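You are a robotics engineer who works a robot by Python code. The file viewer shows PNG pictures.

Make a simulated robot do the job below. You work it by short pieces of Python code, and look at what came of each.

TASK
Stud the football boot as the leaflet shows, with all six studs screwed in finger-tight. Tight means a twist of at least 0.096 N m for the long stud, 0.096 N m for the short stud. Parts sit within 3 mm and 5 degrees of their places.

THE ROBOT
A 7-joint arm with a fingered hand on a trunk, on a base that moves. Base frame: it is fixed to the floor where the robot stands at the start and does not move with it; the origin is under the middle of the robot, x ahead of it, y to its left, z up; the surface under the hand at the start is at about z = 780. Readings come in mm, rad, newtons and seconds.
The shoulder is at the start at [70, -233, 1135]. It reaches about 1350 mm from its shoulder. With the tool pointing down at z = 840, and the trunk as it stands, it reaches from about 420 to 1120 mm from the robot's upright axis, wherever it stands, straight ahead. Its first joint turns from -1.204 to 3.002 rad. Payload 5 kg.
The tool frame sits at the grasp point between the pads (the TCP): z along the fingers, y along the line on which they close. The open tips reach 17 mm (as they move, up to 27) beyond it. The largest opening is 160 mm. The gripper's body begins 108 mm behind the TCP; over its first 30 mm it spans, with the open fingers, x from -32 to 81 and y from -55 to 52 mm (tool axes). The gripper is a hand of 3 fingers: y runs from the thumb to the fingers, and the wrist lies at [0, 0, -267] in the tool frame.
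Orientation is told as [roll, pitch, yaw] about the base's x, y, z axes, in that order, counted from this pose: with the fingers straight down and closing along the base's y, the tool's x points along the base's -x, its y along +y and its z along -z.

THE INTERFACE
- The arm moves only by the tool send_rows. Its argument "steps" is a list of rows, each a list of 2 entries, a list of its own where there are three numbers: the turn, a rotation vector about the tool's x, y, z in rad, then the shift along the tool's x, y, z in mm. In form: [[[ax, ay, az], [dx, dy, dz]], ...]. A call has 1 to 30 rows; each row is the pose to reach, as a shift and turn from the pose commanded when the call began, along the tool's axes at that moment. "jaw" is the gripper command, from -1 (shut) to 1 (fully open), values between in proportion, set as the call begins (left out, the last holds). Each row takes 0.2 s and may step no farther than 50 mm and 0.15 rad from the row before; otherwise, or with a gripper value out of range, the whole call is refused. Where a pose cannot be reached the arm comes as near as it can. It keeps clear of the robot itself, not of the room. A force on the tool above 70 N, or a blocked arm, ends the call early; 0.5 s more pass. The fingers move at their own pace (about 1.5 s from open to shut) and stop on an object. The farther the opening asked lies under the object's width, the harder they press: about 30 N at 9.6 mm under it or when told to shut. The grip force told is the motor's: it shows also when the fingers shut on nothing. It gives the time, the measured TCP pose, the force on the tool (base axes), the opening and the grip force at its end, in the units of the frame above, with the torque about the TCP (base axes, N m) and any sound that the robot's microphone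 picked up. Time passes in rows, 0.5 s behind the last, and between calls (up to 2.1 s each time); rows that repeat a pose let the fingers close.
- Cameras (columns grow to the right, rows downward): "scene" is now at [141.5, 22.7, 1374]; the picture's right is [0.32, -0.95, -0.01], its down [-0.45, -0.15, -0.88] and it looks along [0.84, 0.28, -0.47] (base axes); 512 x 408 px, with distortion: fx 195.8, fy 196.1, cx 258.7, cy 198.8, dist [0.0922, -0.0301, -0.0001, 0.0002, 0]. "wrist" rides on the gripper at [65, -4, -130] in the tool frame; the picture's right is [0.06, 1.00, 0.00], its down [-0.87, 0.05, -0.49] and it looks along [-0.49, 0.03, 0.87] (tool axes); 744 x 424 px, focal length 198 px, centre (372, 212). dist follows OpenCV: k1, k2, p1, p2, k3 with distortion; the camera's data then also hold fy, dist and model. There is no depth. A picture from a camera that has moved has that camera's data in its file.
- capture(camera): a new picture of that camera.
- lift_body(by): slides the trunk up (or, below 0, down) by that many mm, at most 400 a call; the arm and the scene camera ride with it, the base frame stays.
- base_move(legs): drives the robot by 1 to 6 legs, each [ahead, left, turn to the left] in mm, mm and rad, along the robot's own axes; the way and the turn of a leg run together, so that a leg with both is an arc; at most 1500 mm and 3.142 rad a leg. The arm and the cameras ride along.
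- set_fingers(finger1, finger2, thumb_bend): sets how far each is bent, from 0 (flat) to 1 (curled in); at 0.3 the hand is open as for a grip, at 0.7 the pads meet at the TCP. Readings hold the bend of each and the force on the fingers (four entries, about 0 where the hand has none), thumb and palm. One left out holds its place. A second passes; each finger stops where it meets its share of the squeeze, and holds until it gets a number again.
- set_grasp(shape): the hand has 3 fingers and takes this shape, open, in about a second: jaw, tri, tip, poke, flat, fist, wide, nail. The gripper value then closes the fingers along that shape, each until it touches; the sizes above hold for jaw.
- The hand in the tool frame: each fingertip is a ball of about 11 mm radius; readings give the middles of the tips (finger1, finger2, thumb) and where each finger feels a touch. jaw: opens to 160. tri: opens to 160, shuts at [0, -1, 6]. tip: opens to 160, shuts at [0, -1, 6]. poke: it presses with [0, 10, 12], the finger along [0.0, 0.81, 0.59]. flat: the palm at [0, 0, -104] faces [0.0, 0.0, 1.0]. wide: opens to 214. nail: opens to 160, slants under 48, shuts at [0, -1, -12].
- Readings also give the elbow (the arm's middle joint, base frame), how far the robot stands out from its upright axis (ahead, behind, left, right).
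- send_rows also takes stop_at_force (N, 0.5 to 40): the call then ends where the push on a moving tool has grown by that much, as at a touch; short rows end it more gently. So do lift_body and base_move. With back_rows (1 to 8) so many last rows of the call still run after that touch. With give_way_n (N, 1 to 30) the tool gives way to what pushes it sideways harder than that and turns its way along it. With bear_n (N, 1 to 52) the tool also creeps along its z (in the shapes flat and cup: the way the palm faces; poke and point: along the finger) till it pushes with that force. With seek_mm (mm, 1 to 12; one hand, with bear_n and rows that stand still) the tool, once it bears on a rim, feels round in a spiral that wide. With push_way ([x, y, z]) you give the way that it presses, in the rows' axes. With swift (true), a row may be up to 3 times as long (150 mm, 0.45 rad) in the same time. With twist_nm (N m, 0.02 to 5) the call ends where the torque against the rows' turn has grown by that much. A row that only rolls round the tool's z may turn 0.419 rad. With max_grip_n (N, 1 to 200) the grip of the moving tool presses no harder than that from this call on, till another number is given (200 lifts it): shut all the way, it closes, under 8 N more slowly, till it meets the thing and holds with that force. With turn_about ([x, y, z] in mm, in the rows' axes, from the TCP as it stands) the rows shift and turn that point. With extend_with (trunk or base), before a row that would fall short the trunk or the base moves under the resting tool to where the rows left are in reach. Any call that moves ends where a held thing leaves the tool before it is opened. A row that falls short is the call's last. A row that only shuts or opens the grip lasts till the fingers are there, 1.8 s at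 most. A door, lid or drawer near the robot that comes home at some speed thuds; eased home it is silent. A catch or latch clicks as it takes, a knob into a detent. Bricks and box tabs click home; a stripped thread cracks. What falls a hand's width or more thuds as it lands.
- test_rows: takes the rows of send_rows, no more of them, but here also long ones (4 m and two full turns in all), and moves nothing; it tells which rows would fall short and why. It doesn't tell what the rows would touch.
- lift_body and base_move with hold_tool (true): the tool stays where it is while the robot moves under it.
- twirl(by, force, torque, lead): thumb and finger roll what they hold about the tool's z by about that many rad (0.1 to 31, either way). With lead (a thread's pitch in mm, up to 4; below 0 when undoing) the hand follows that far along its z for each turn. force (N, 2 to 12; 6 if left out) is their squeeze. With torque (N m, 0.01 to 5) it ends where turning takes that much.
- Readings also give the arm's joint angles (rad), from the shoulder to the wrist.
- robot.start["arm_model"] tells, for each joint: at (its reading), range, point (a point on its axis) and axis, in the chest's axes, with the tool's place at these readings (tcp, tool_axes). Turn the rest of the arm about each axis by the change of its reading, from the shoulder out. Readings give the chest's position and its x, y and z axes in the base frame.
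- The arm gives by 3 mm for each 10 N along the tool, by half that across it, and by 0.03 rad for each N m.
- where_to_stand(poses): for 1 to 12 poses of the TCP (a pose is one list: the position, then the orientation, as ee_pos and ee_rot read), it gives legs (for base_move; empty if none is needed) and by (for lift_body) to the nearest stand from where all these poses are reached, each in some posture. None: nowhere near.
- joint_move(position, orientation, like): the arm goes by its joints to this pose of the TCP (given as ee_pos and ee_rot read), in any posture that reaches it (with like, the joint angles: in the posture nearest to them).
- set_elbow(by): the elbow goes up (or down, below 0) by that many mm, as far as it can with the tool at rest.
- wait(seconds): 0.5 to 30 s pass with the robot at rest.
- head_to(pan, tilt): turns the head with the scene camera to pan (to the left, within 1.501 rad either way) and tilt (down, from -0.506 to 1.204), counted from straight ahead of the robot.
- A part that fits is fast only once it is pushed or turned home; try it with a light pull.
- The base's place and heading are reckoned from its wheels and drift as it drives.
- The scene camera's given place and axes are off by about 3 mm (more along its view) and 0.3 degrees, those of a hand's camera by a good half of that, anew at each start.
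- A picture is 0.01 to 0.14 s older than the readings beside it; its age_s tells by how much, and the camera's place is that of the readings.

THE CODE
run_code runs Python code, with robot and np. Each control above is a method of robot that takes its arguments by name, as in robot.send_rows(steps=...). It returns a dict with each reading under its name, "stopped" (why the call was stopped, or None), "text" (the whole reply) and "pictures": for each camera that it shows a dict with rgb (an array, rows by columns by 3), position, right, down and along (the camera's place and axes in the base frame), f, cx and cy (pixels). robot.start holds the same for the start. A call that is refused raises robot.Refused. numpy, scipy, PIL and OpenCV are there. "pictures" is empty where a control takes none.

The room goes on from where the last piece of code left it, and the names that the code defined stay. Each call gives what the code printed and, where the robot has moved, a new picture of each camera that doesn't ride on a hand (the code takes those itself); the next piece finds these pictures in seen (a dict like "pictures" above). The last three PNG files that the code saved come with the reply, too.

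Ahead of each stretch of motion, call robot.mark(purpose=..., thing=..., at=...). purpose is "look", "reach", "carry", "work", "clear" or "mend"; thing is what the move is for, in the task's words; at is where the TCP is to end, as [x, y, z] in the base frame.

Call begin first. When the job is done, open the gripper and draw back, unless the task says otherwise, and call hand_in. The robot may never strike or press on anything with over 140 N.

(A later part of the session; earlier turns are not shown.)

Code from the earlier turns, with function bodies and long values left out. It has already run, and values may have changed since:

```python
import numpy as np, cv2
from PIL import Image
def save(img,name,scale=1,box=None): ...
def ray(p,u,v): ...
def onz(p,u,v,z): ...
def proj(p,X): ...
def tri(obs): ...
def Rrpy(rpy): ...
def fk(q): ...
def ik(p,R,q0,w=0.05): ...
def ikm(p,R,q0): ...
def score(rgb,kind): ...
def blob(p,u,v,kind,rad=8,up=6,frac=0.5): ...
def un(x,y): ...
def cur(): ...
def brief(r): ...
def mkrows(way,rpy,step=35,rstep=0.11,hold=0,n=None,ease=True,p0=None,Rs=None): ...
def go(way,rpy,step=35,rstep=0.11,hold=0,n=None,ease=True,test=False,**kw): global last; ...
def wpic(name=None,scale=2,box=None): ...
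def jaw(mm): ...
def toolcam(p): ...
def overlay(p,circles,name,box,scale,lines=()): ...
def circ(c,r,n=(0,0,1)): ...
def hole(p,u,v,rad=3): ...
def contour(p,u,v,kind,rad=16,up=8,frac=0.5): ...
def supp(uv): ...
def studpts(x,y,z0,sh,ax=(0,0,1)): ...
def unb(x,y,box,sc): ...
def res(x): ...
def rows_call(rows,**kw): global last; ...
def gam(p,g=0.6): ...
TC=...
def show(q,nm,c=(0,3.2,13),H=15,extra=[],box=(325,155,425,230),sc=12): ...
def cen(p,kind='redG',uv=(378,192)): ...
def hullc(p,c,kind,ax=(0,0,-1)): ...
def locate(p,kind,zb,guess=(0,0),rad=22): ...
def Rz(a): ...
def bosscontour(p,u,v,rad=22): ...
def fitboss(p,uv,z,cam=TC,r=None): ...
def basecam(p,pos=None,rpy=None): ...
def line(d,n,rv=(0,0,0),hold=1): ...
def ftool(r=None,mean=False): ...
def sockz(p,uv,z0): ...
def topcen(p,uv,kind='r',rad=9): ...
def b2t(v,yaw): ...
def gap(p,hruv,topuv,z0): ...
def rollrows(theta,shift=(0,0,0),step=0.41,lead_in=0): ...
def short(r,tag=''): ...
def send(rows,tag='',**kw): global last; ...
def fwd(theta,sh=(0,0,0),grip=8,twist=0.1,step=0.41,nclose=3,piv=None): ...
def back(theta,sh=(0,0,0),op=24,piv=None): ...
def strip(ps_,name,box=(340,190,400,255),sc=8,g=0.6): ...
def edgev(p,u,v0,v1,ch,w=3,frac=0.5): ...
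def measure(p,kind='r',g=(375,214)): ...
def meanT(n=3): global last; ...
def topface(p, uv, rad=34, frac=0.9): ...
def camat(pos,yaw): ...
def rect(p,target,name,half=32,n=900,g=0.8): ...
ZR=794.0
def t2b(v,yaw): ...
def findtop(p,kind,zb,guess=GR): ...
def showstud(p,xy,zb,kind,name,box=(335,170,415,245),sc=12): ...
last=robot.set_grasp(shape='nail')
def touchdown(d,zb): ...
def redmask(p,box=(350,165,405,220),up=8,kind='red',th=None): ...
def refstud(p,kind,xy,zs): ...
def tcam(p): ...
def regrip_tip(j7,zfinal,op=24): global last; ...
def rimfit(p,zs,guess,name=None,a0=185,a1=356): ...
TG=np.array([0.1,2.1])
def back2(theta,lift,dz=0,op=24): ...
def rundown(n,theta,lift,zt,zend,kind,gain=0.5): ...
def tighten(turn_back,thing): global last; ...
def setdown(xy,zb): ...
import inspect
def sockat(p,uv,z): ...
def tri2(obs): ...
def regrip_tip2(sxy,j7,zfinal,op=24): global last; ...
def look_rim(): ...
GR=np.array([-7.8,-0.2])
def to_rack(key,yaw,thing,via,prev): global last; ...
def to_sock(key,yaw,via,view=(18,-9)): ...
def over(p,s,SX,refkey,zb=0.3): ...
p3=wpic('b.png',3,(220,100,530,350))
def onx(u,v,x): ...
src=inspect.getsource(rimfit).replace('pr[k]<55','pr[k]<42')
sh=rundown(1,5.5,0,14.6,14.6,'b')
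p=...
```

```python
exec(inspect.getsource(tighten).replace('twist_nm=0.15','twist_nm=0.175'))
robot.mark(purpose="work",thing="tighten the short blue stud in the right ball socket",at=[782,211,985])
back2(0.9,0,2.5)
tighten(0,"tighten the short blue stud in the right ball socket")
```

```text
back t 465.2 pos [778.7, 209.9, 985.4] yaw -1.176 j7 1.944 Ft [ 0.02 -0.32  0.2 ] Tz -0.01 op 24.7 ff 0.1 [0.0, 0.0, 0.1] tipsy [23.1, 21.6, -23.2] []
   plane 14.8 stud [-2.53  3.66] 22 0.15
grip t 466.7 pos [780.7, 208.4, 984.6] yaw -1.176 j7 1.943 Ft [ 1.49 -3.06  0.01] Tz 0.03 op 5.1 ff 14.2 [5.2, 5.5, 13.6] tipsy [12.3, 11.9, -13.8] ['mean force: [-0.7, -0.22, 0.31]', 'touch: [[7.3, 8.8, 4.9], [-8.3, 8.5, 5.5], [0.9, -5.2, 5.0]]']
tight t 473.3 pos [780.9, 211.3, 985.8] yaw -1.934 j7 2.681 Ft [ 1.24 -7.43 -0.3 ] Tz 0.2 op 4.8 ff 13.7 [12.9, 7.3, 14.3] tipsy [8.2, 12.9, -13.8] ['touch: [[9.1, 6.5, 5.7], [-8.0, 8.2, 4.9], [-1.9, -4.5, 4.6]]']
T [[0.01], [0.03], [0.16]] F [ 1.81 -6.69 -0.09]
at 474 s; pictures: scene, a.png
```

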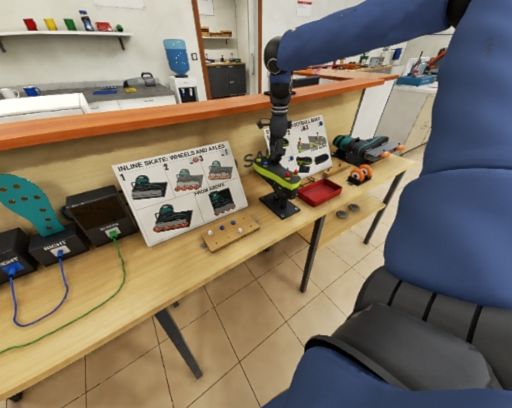

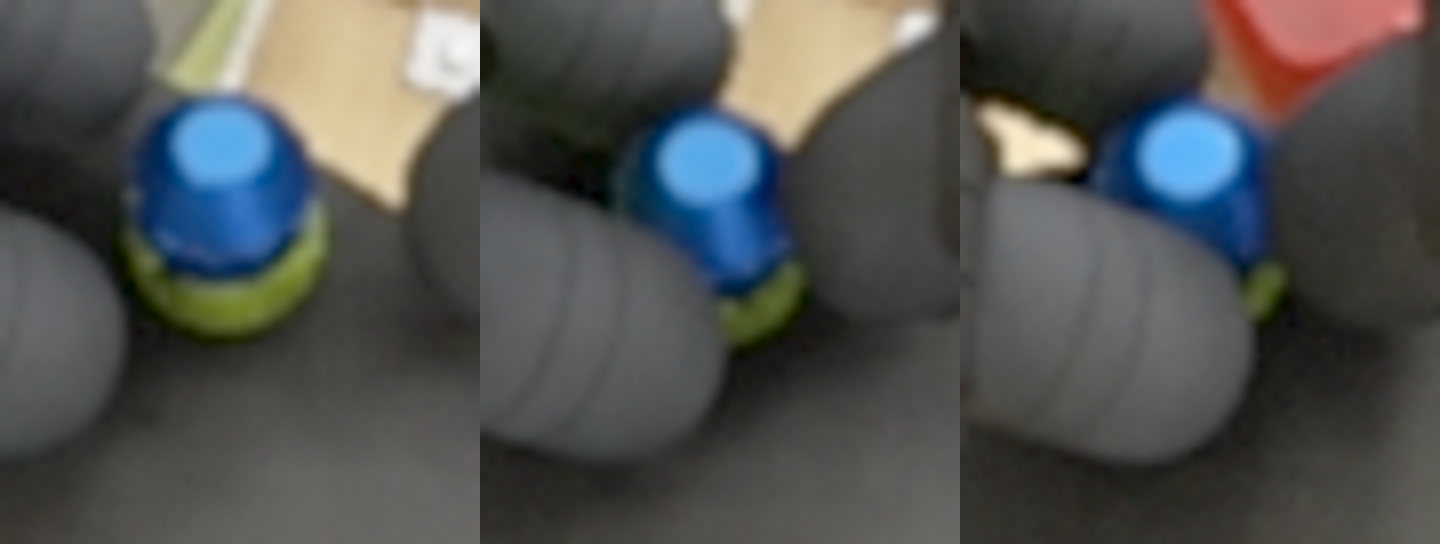

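```python
def onx(u,v,x,v0=100):
    o,dd=ray(TC,743-(u/3+220),423-(v/3+v0));return o+dd*(x-o[0])/dd[0]
for x in (25,26,27): print('f1 hub',onx(275,428,x),'f1 pip',onx(45,343,x+2))
for x in (-5,-4,-3): print('f2 hub',onx(285,290,x))
for x in (12,13,14,15): print('thumb hub',onx(668,377,x),'edge',onx(607,377,x),onx(729,380,x),'pip',onx(905,305,x+2))
save(np.rot90(gam(p3,0.5)['rgb'],2),'a.png',5,(220,150,530,270))
am=robot.start.get('arm_model');print([k for k in robot.start.keys()])
```

```text
f1 hub [ 25.    35.29 -14.71] f1 pip [ 27.    59.41 -52.05]
f1 hub [ 26.    34.3  -17.59] f1 pip [ 28.    57.73 -54.1 ]
f1 hub [ 27.    33.31 -20.47] f1 pip [ 29.    56.05 -56.15]
f2 hub [ -5.    38.12 -19.94]
f2 hub [ -4.    37.52 -21.51]
f2 hub [ -3.    36.91 -23.09]
thumb hub [ 12.   -43.18 -22.08] edge [ 12.   -31.43 -20.48] [ 12.   -55.11 -22.3 ] pip [ 14.  -67.8 -54.9]
thumb hub [ 13.   -42.45 -24.12] edge [ 13.   -30.92 -22.55] [ 13.   -54.15 -24.33] pip [ 15.   -66.55 -56.37]
thumb hub [ 14.   -41.71 -26.15] edge [ 14.   -30.41 -24.61] [ 14.   -53.19 -26.37] pip [ 16.   -65.31 -57.84]
thumb hub [ 15.   -40.98 -28.19] edge [ 15.   -29.9  -26.68] [ 15.   -52.24 -28.4 ] pip [ 17.   -64.06 -59.32]
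['stopped', 'text', 't', 'ee_pos', 'ee_rot', 'wrist_force', 'ft_torque', 'opening', 'finger_force', 'shape', 'bend', 'finger forces', 'fingertips', 'joint angles', 'elbow', 'trunk travel left (down, up)', 'robot x, y, heading', 'stands out', 'chest position', 'chest axes', 'head pan, tilt', 'pictures', 'arm_model']
at 474 s; pictures: a.png
```

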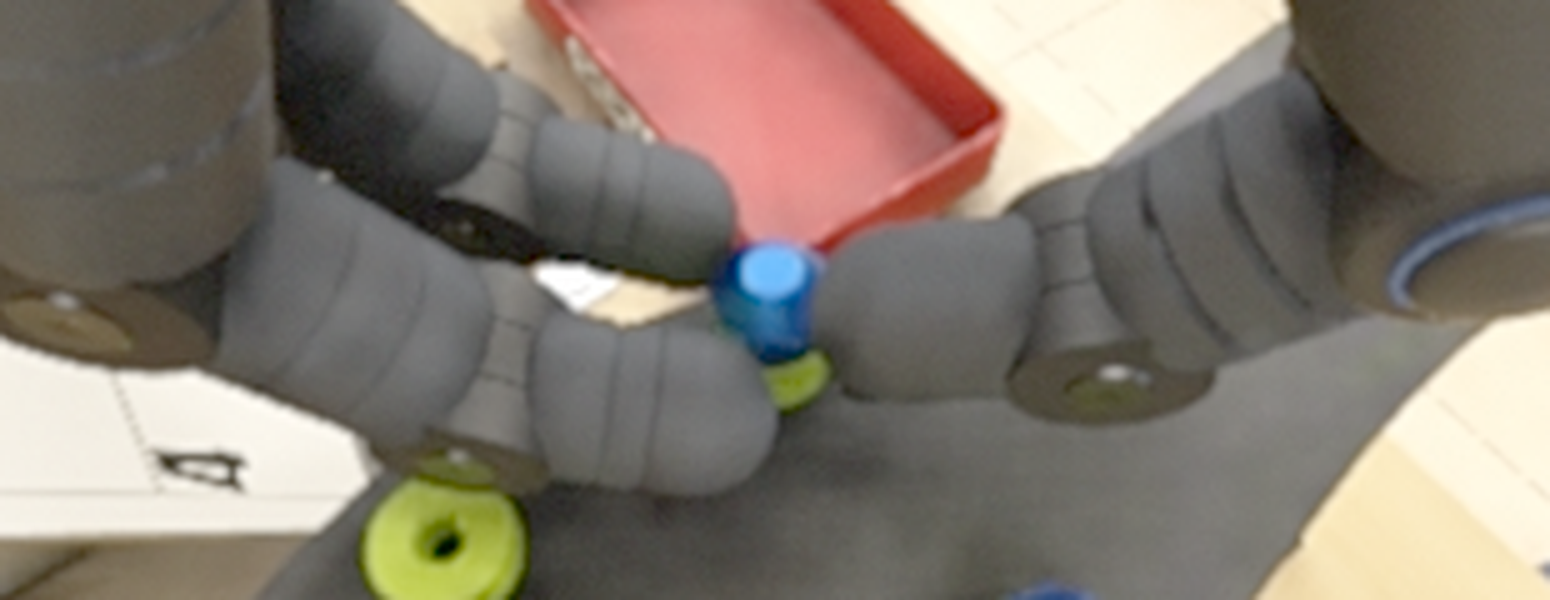

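```python
s0=robot.start['pictures']['scene'];s1=robot.capture(camera='scene')['pictures']['scene']
print({k:v for k,v in s0.items() if k!='rgb'});print({k:v for k,v in s1.items() if k!='rgb'})
save(s0['rgb'],'a.png',3,(0,20,512,260));save(s1['rgb'],'b.png',3,(0,20,512,260))
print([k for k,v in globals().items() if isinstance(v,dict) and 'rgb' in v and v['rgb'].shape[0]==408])
```

```text
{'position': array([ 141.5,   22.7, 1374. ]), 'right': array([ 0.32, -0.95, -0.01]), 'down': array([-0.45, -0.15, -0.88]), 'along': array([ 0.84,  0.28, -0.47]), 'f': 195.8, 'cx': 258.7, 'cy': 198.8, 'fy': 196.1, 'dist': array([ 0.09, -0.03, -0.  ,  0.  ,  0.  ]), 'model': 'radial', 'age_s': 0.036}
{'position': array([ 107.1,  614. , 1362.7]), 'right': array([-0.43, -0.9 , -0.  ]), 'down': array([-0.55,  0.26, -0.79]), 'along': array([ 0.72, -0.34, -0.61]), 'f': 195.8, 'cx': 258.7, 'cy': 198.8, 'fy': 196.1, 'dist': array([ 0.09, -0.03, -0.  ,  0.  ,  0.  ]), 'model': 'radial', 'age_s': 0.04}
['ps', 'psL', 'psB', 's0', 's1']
at 474 s; pictures: a.png, b.png
```

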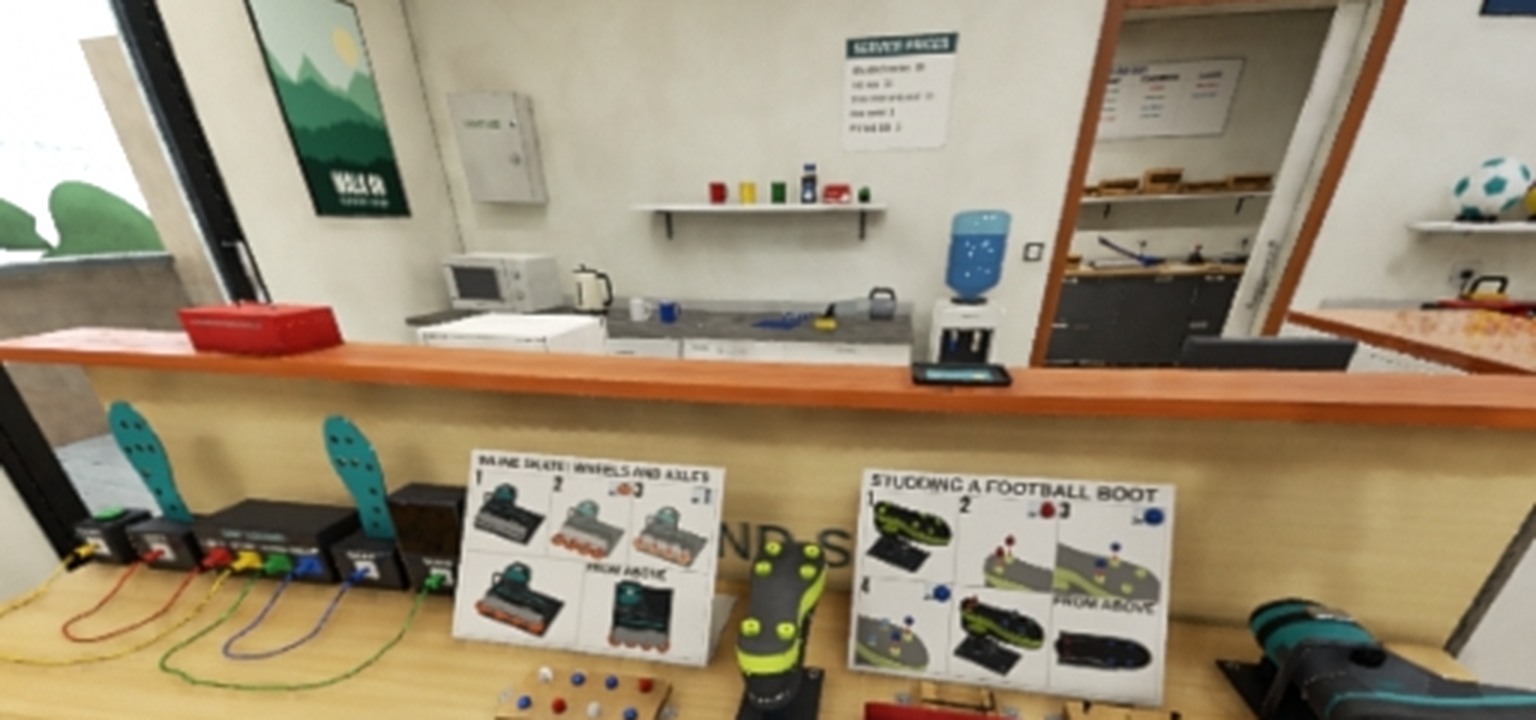

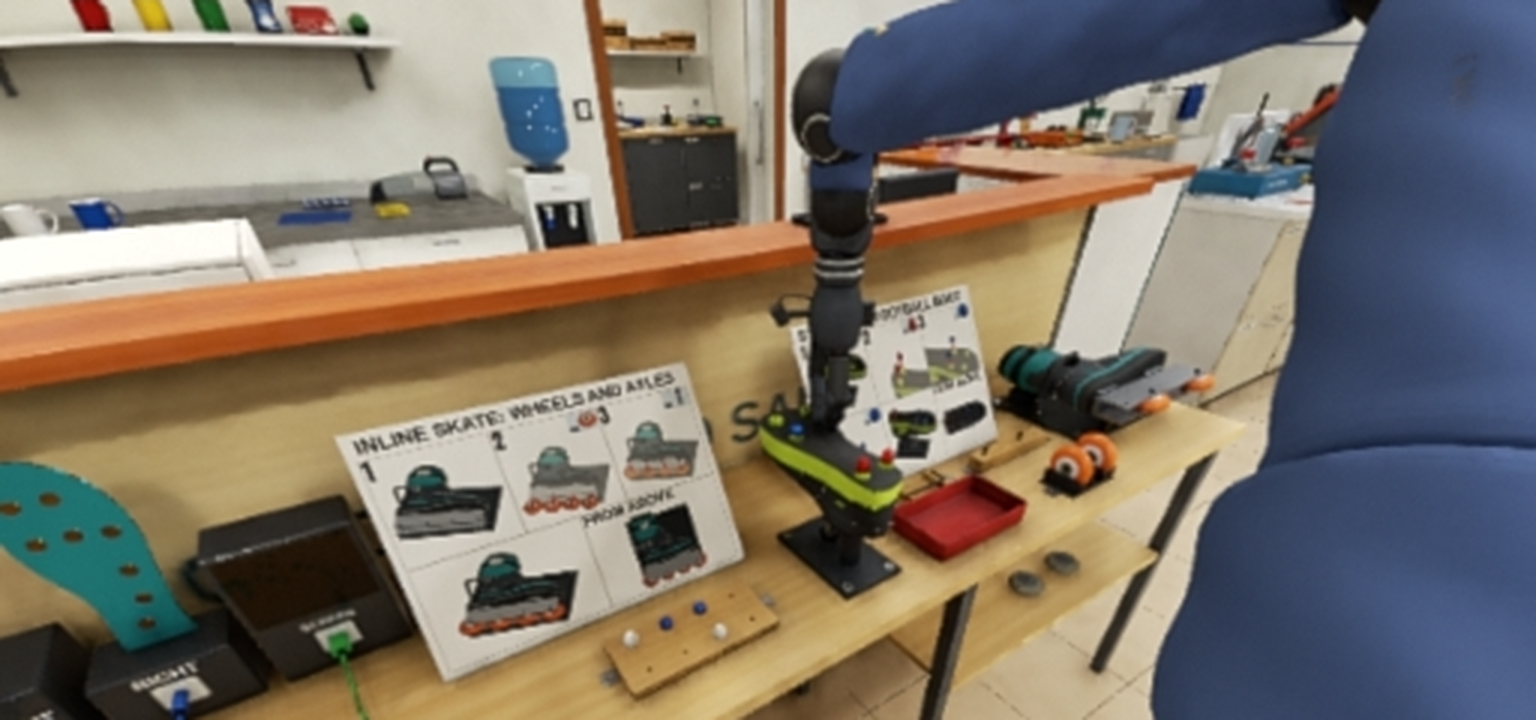

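```python
def rs(s,u,v): 
    o,dd=ray(s,u/3,v/3+20);return o,dd/np.linalg.norm(dd)
def tr_(a,b):
    A=np.zeros((3,3));B=np.zeros(3)
    for o,dd in(a,b):
        M=np.eye(3)-np.outer(dd,dd);A+=M;B+=M@o
    X=np.linalg.solve(A,B);return X,[np.linalg.norm(np.cross(X-o,dd)) for o,dd in(a,b)]
print('phone c',tr_(rs(s0,961,378),rs(s1,840,220)))
print('leaflet corner',tr_(rs(s0,724,467),rs(s1,684,363)),tr_(rs(s0,1174,486),rs(s1,967,285)))
nrm=np.array([0.989,0.148])
for z in (1100,1120,1140,1160,1180):
    out=[]
    for s,uv in((s0,(500,387)),(s0,(800,404)),(s0,(1100,416)),(s1,(300,340)),(s1,(700,280)),(s1,(1000,218))):
        o,dd=rs(s,*uv);X=o+dd*(z-o[2])/dd[2];out.append(round(float((X[:2]-[839,219])@nrm)))
    print(z,out)
```

```text
phone c (array([1047.36,   47.52, 1172.6 ]), [np.float64(2.4299109214781267), np.float64(2.429910921478142)])
leaflet corner (array([ 922.74,  372.81, 1040.07]), [np.float64(2.1113920429192463), np.float64(2.11139204291928)]) (array([1051.01, -249.72, 1038.26]), [np.float64(0.7034711860560622), np.float64(0.7034711860562484)])
1100 [280, 268, 255, 264, 262, 308]
1120 [207, 196, 184, 193, 192, 234]
1140 [134, 124, 113, 122, 121, 160]
1160 [61, 52, 42, 52, 50, 86]
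1180 [-12, -20, -29, -19, -20, 12]
at 474 s; pictures: none, as the robot has not moved
```

```python
c=dict(s1);R=Rrpy(last['ee_rot']);e=np.array(last['ee_pos'])
xs=np.linspace(-80,160,960);zs_=np.linspace(-260,30,1160)
X=e+xs[None,:,None]*R[:,0]+zs_[:,None,None]*R[:,2]
uv=proj(s1,X.reshape(-1,3)).reshape(len(zs_),len(xs),2).astype(np.float32)
im=cv2.remap(np.ascontiguousarray(gam(s1,0.7)['rgb']),uv[...,0],uv[...,1],cv2.INTER_CUBIC)
for x in (0,65,100,120): cv2.line(im,(int((x+80)*4),0),(int((x+80)*4),1160),(0,255,255),1)
for z in (0,-130,-150,-180): cv2.line(im,(0,int((z+260)*4)),(960,int((z+260)*4)),(255,0,255),1)
Image.fromarray(im).save('a.png')
for z in (1160,1167,1174):
    out=[]
    for s,uv in((s0,(500,372)),(s0,(800,386)),(s0,(1100,397)),(s1,(300,313)),(s1,(700,260))):
        o,dd=rs(s,*uv);X=o+dd*(z-o[2])/dd[2];out.append(round(float((X[:2]-[839,219])@nrm)))
    print(z,out)
save(s0['rgb'],'b.png',10,(250,125,370,170))
```

```text
1160 [147, 147, 131, 142, 140]
1167 [119, 119, 104, 114, 112]
1174 [90, 91, 76, 86, 85]
at 474 s; pictures: a.png, b.png
```

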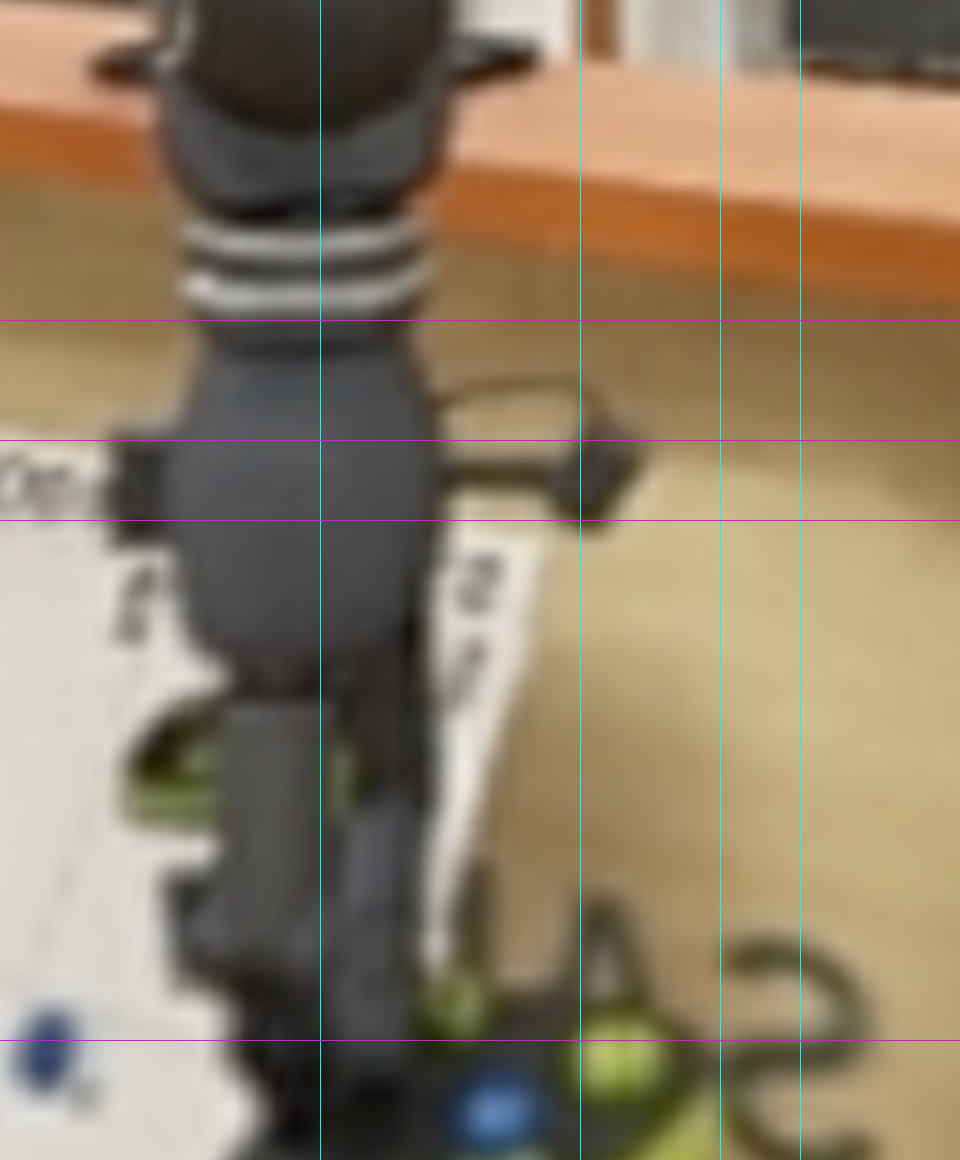

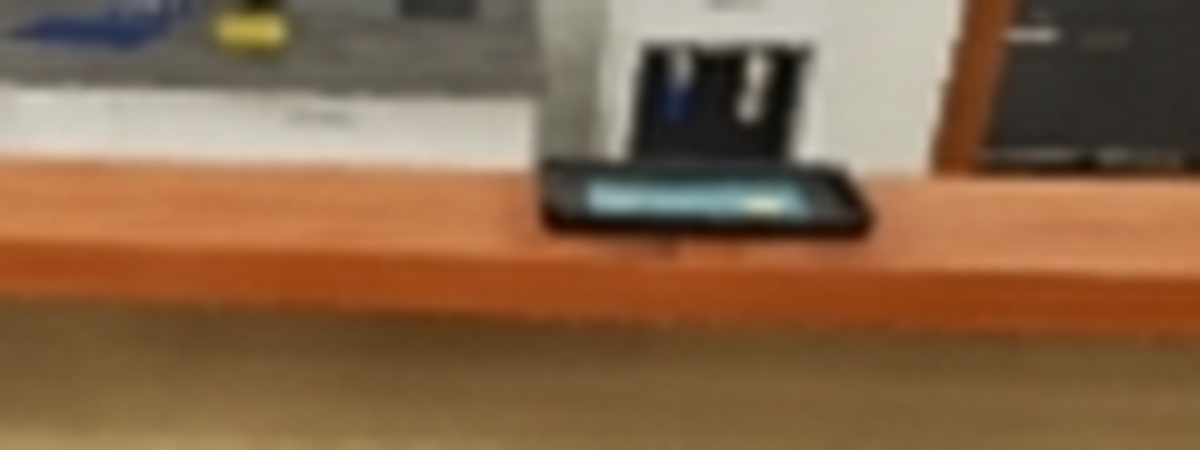

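```python
p,zb,xy=to_rack('b1',-1.25,"short blue stud on the rack",[[745,335,1012],[678,480,910]],"short blue stud in the right ball socket")
```

```text
up t 476.9 pos [782.2, 210.1, 1018.7] yaw -1.94 j7 2.662 Ft [ 0.15 -0.17 -0.1 ] Tz 0.05 op 25.4 ff 0.0 [0.0, 0.0, 0.0] tipsy [24.0, 24.2, -24.6] []
18 14 every row is in reach
go t 482.5 pos [666.1, 519.8, 804.4] yaw -1.249 j7 2.744 Ft [ 0.06  0.13 -0.1 ] Tz -0.02 op 25.9 ff 0.0 [0.0, 0.0, 0.0] tipsy [22.9, 23.5, -25.2] []
zb 10.904950348327816 stud [-8.12 -2.13] [ 0.01 -0.12 -0.25  0.41]
at 483 s; pictures: scene, c.png, b.png, a.png
```

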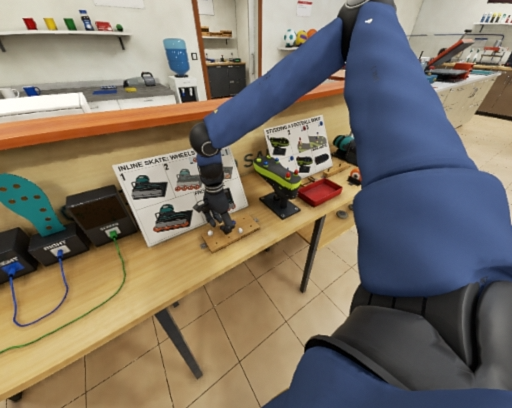

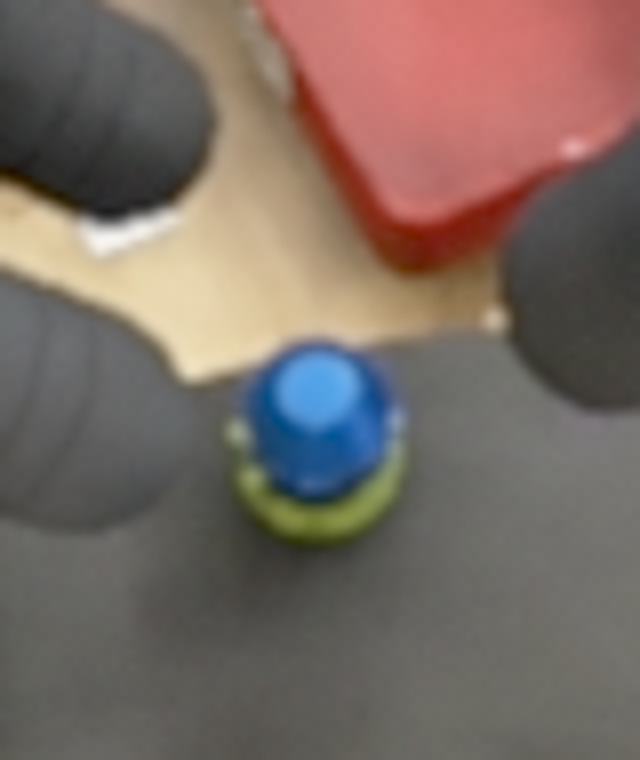

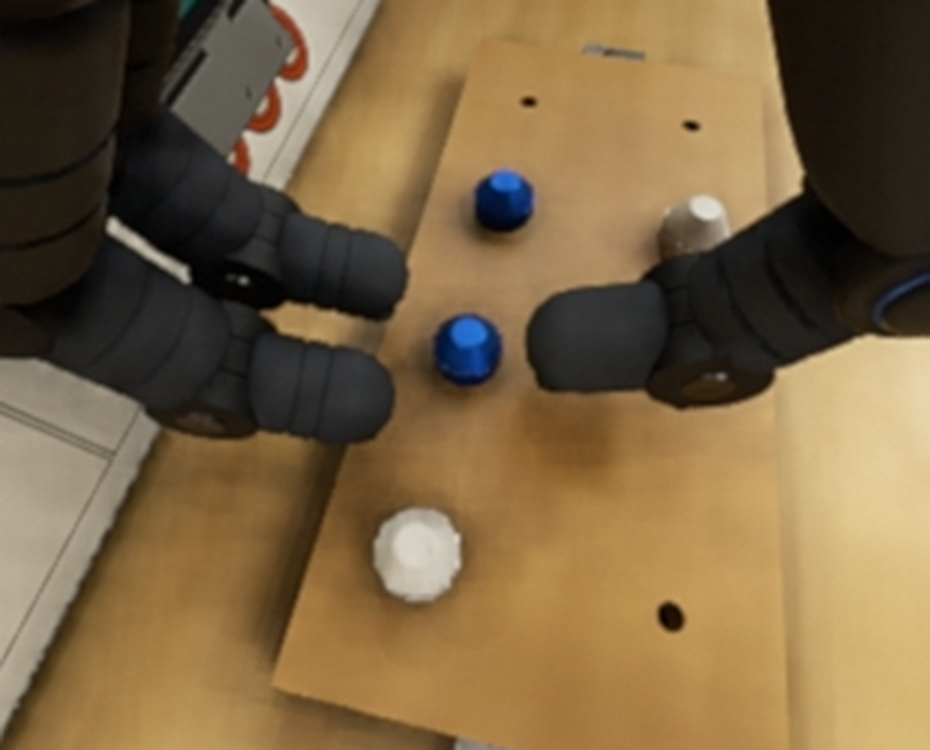

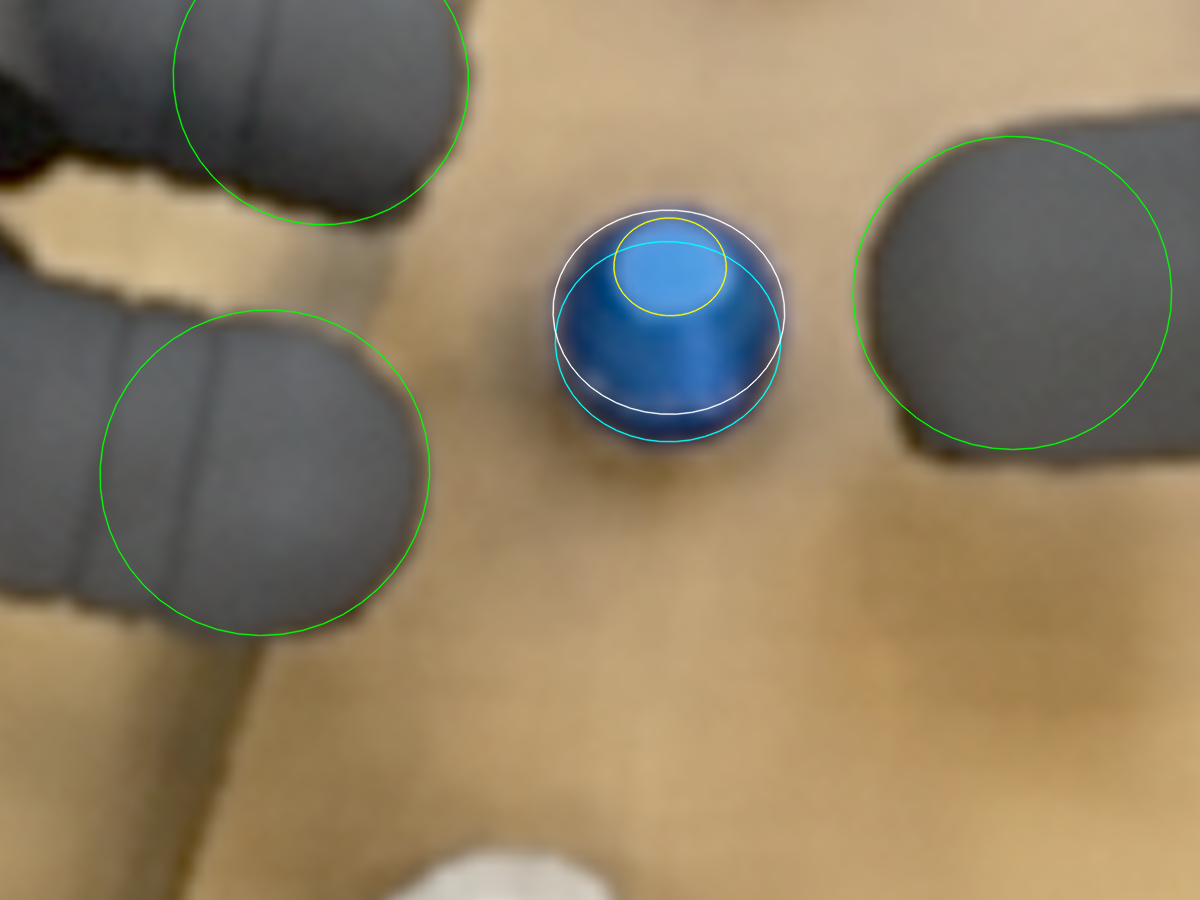

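```python
def lower_pick(xy,dz):
    d=xy-np.array([-7.7,-0.4])
    send([[[0,0,0],[d[0]*.6,d[1]*.6,3]],[[0,0,0],[d[0],d[1],7]],[[0,0,0],[d[0],d[1],dz-0.9]],[[0,0,0],[d[0],d[1],dz]],[[0,0,0],[d[0],d[1],dz]]],'down')
    p=wpic();zb=basecam(p)['e'][2]-ZR
    xy,e=locate(p,'b',-0.3,guess=GR,rad=20);print('zb',zb,'stud',xy,e,last['finger forces'])
    return p,xy,zb
p,xy,zb=lower_pick(xy,10.4)
if max(last['finger forces'])<0.6 and np.abs(xy-[-7.7,-0.4]).max()<1.1 and zb<1.2:
    send([[[0,0,0],[0,0,0]]]*9,'close',jaw=-1,max_grip_n=4)
pa=wpic();strip([p,pa],'a.png',box=(335,170,415,245),sc=8);print(last['fingertips'])
```

```text
down t 483.7 pos [664.4, 517.8, 793.4] yaw -1.249 j7 2.744 Ft [ 0.32 -0.    0.7 ] Tz -0.01 op 25.9 ff 0.1 [0.0, 0.0, 0.1] tipsy [22.9, 23.5, -25.2] []
zb -0.7583634814161542 stud [-6.91  0.04] [-0.05  0.09 -0.1   0.15] [0.0, 0.0, 0.0, 0.1, 0.1, 0.0]
close t 486.5 pos [664.3, 517.8, 793.7] yaw -1.253 j7 2.744 Ft [ 0.98 -0.72 -1.51] Tz 0.01 op 6.2 ff 3.8 [0.0, 3.3, 3.6] tipsy [8.9, 16.4, -15.3] ['mean force: [-0.14, -0.13, 0.73]', 'touch: [-, [-10.3, 9.7, -3.9], [-4.1, -8.3, -6.7]]']
[[15.0, 8.9, -13.5], [-15.3, 16.4, -11.1], [0.0, -15.3, -13.0]]
at 487 s; pictures: scene, a.png
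```

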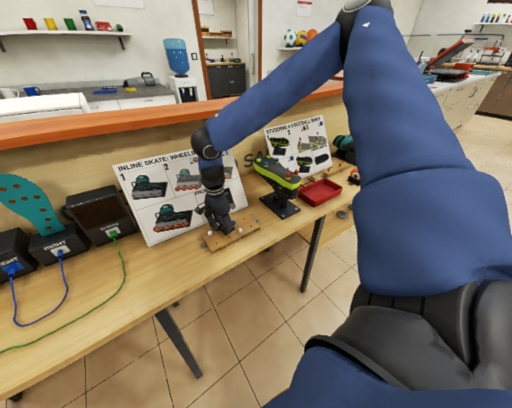

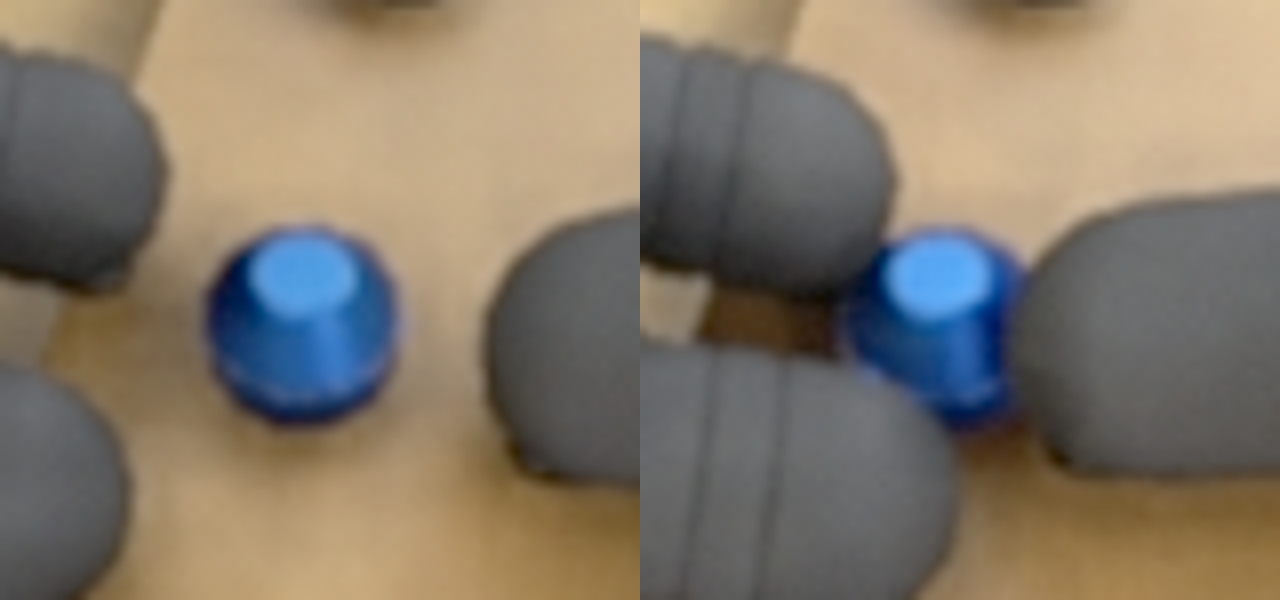

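```python
robot.mark(purpose="carry",thing="short blue stud to the left toe socket",at=[825,280,976])
send([[[0,0,0],[0,0,-z]] for z in (2,5,10,18,28)],'lift')
pb=wpic('b.png',3,(220,100,530,350));strip([pa,pb],'c.png',box=(335,170,415,245),sc=8)
show(pb,'a.png',c=(-6.7,0.4,-0.5),H=11.8,box=(315,160,435,250),sc=9);print(last['fingertips'])
```

```text
lift t 487.9 pos [665.3, 517.5, 821.6] yaw -1.253 j7 2.742 Ft [-0.54  0.35 -0.1 ] Tz 0.01 op 5.7 ff 4.1 [0.1, 3.1, 3.3] tipsy [8.9, 14.8, -15.3] ['touch: [-, [-10.7, 8.4, -2.9], [-3.9, -7.8, -8.5]]']
[[15.0, 8.9, -13.5], [-14.4, 14.8, -11.1], [0.0, -15.3, -13.0]]
at 488 s; pictures: scene, b.png, c.png, a.png
```

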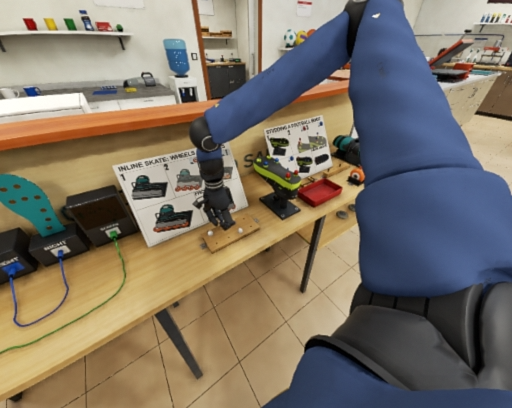

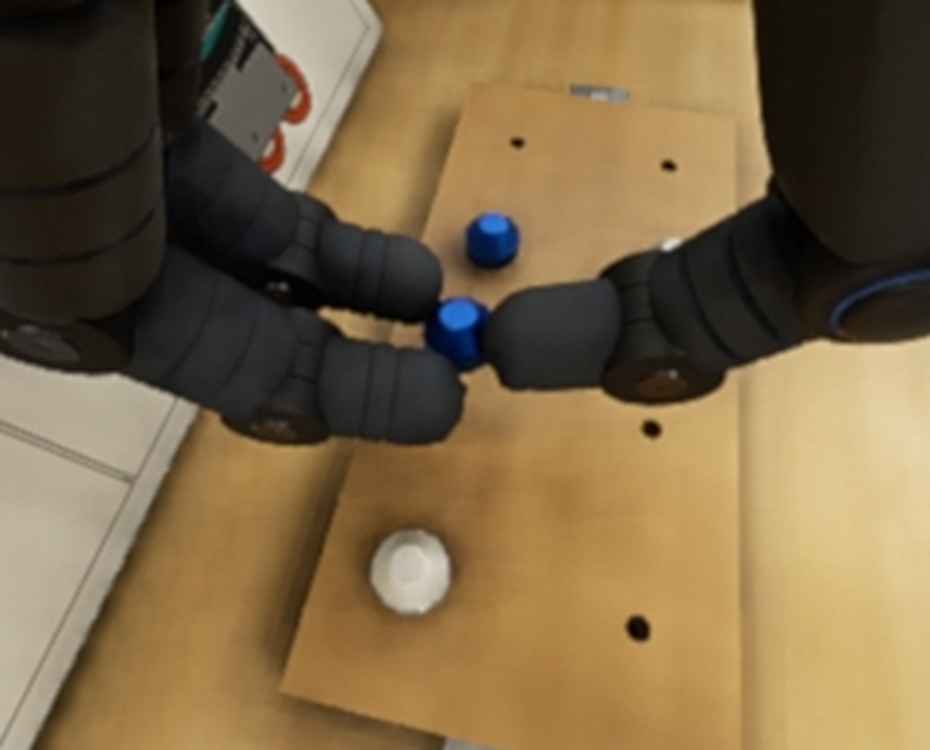

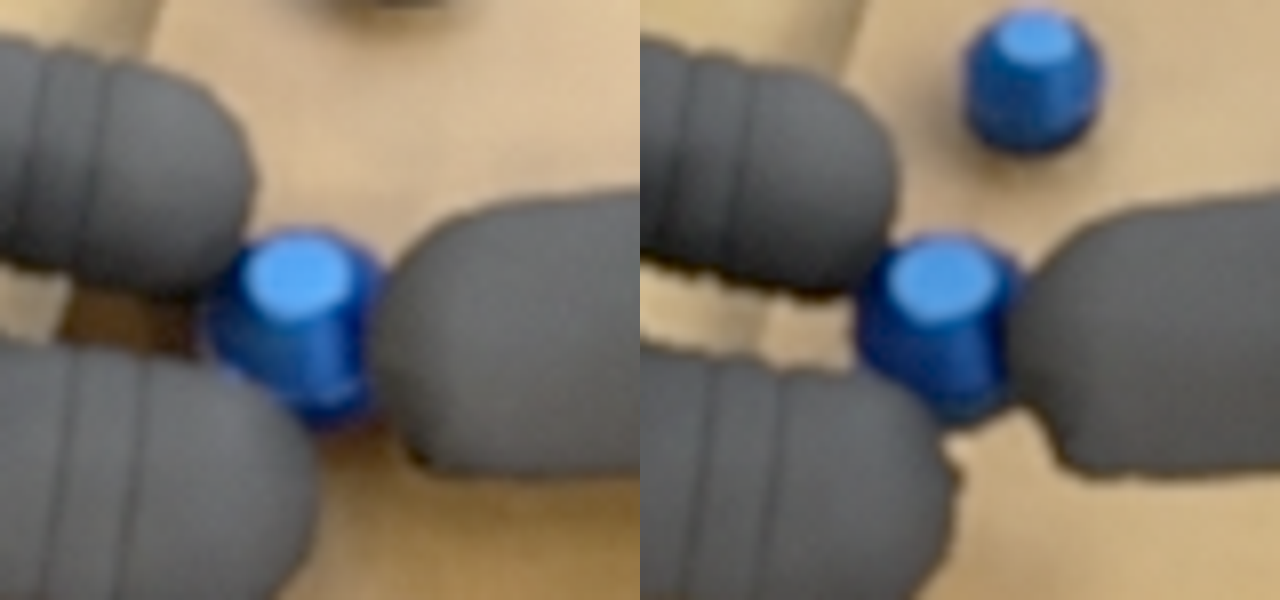

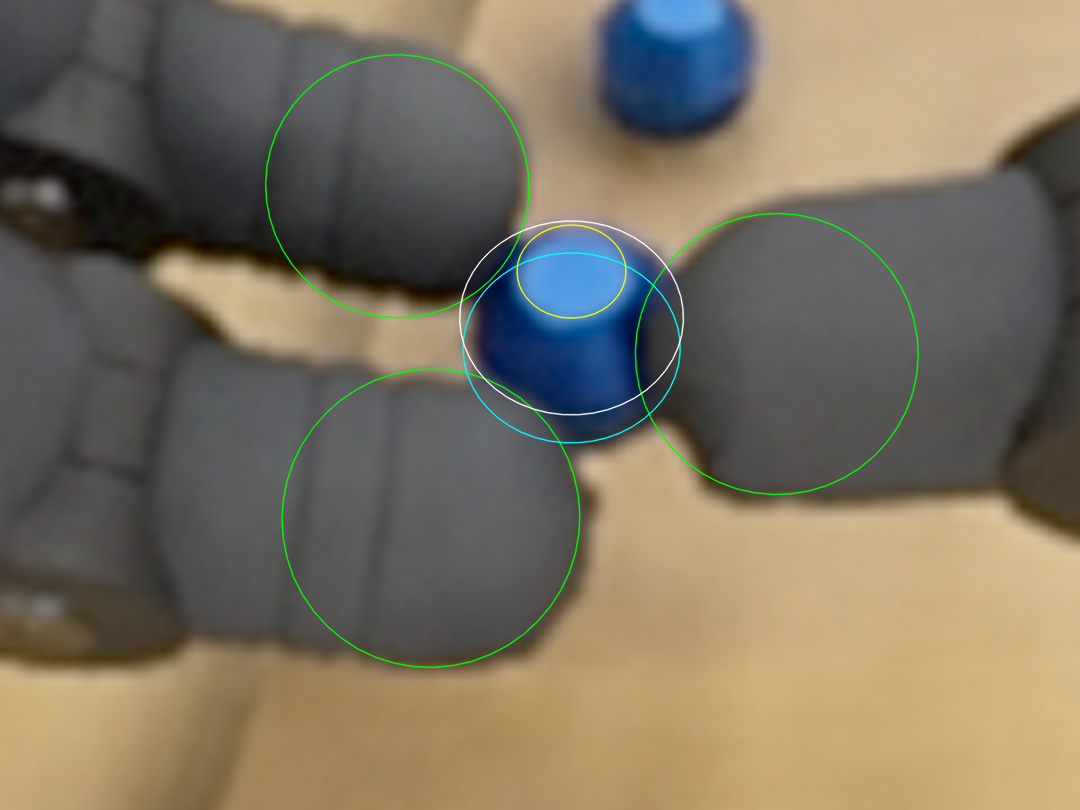

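```python
p,s=to_sock('tl',0.45,[[672,495,885],[725,400,985],[800,322,1012]])
SX=np.array([-6.4,0.2])
show(p,'a.png',c=(*SX,-0.5),H=11.8,extra=[(circ(s,10.1),(255,0,255))],box=(315,125,435,250),sc=8)
```

```text
22 every row is in reach [842.29 290.43]
carry t 492.9 pos [842.0, 293.7, 1004.2] yaw 0.456 j7 0.389 Ft [-0.23  0.    0.3 ] Tz 0.0 op 5.7 ff 4.1 [0.1, 3.1, 3.2] tipsy [8.9, 14.8, -15.3] ['touch: [-, [-9.9, 8.5, -2.8], [-4.3, -7.5, -6.8]]']
34.047704798319046 [ 20.65 -10.97  10.46] [ 20.93 -11.07  34.05]
at 493 s; pictures: scene, b.png, a.png
```

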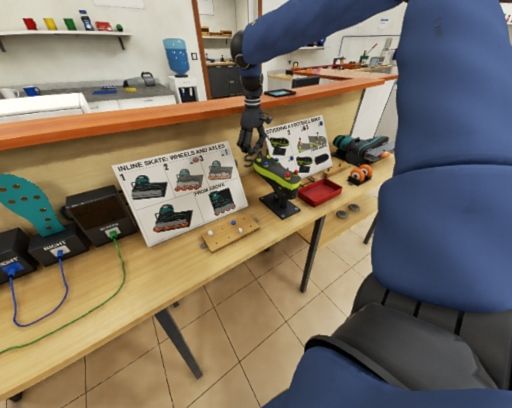

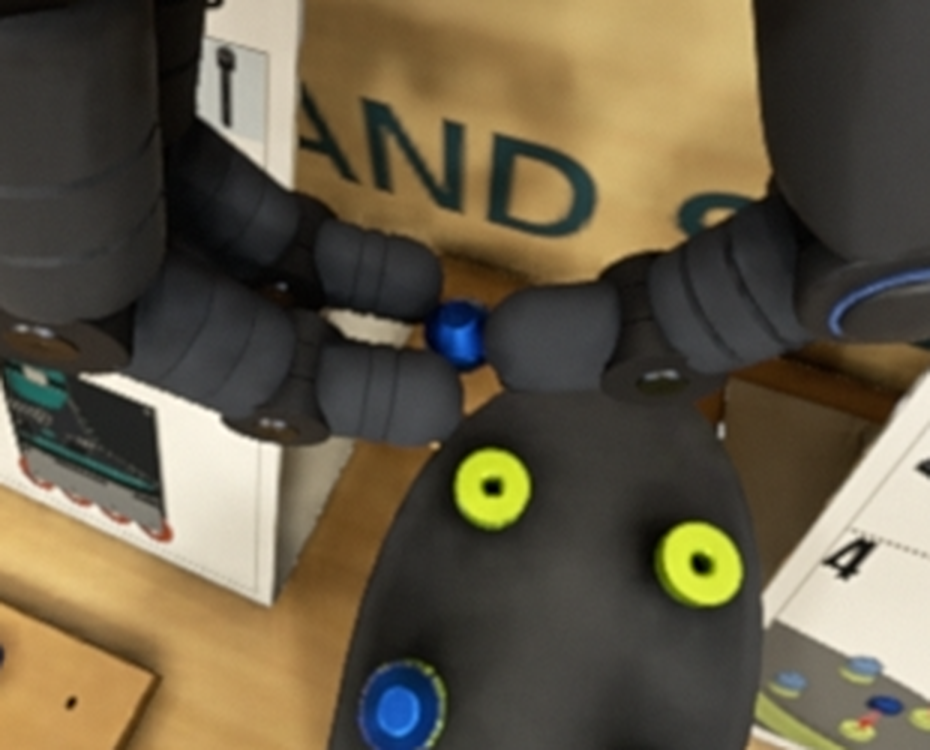

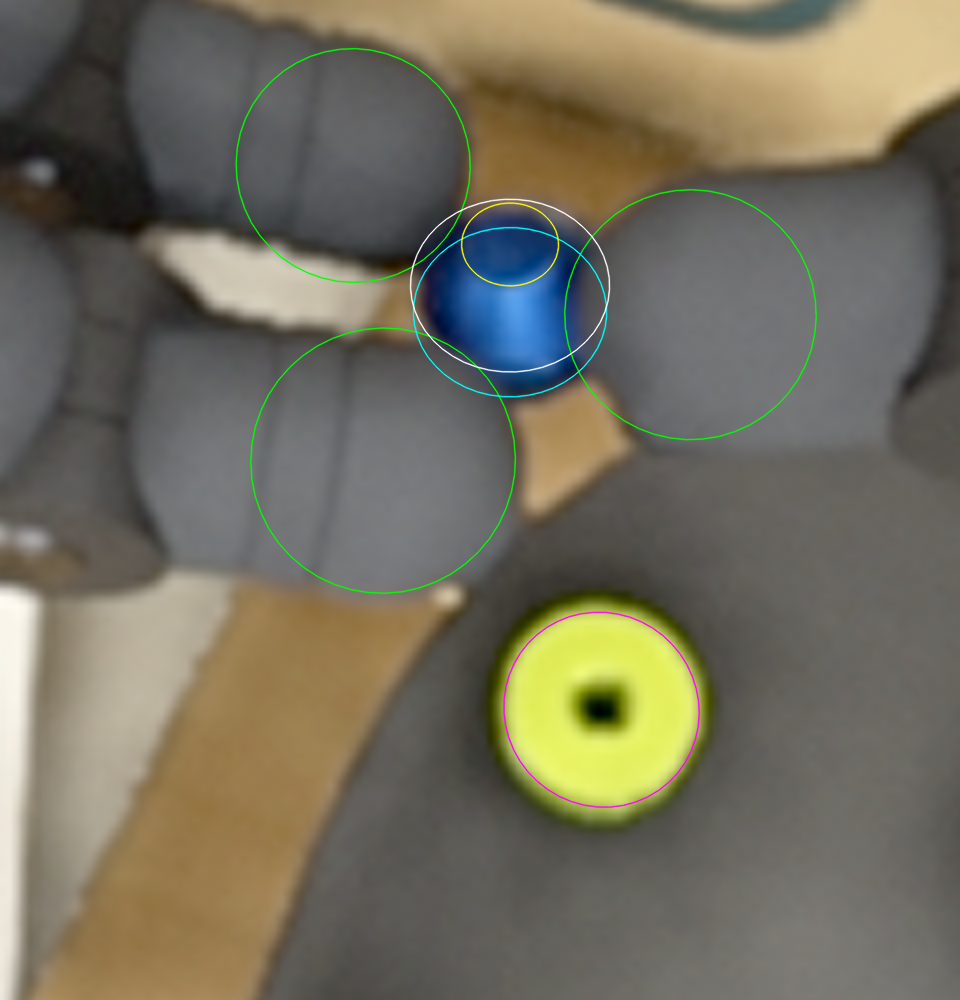

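```python
p1,zs=over(p,s+[-0.6,0,0.0],SX,'tr',zb=-0.5)
```

```text
ref [ 35.34 -65.24  34.44] [ 37.48 -65.63  34.05]
d [ 26.59 -11.22  20.55]
over t 494.1 pos [823.8, 270.9, 983.6] yaw 0.456 j7 0.389 Ft [ 0.13 -0.49 -0.2 ] Tz 0.0 op 5.7 ff 4.0 [0.0, 3.0, 3.2] tipsy [8.9, 14.8, -15.3] ['touch: [-, [-9.9, 8.1, -2.7], [-4.5, -7.5, -7.1]]']
zs 12.553970411783439 rim (array([-7.48,  0.49]), 14, np.float64(0.02884421577010366))
11.6 [ 10.77 -53.84  11.55] sock-> [-6.52  0.77]
12.6 [ 10.39 -54.19  12.55] sock-> [-6.91  0.42]
13.6 [ 10.01 -54.54  13.55] sock-> [-7.29  0.07]
at 494 s; pictures: scene, b.png, a.png
```

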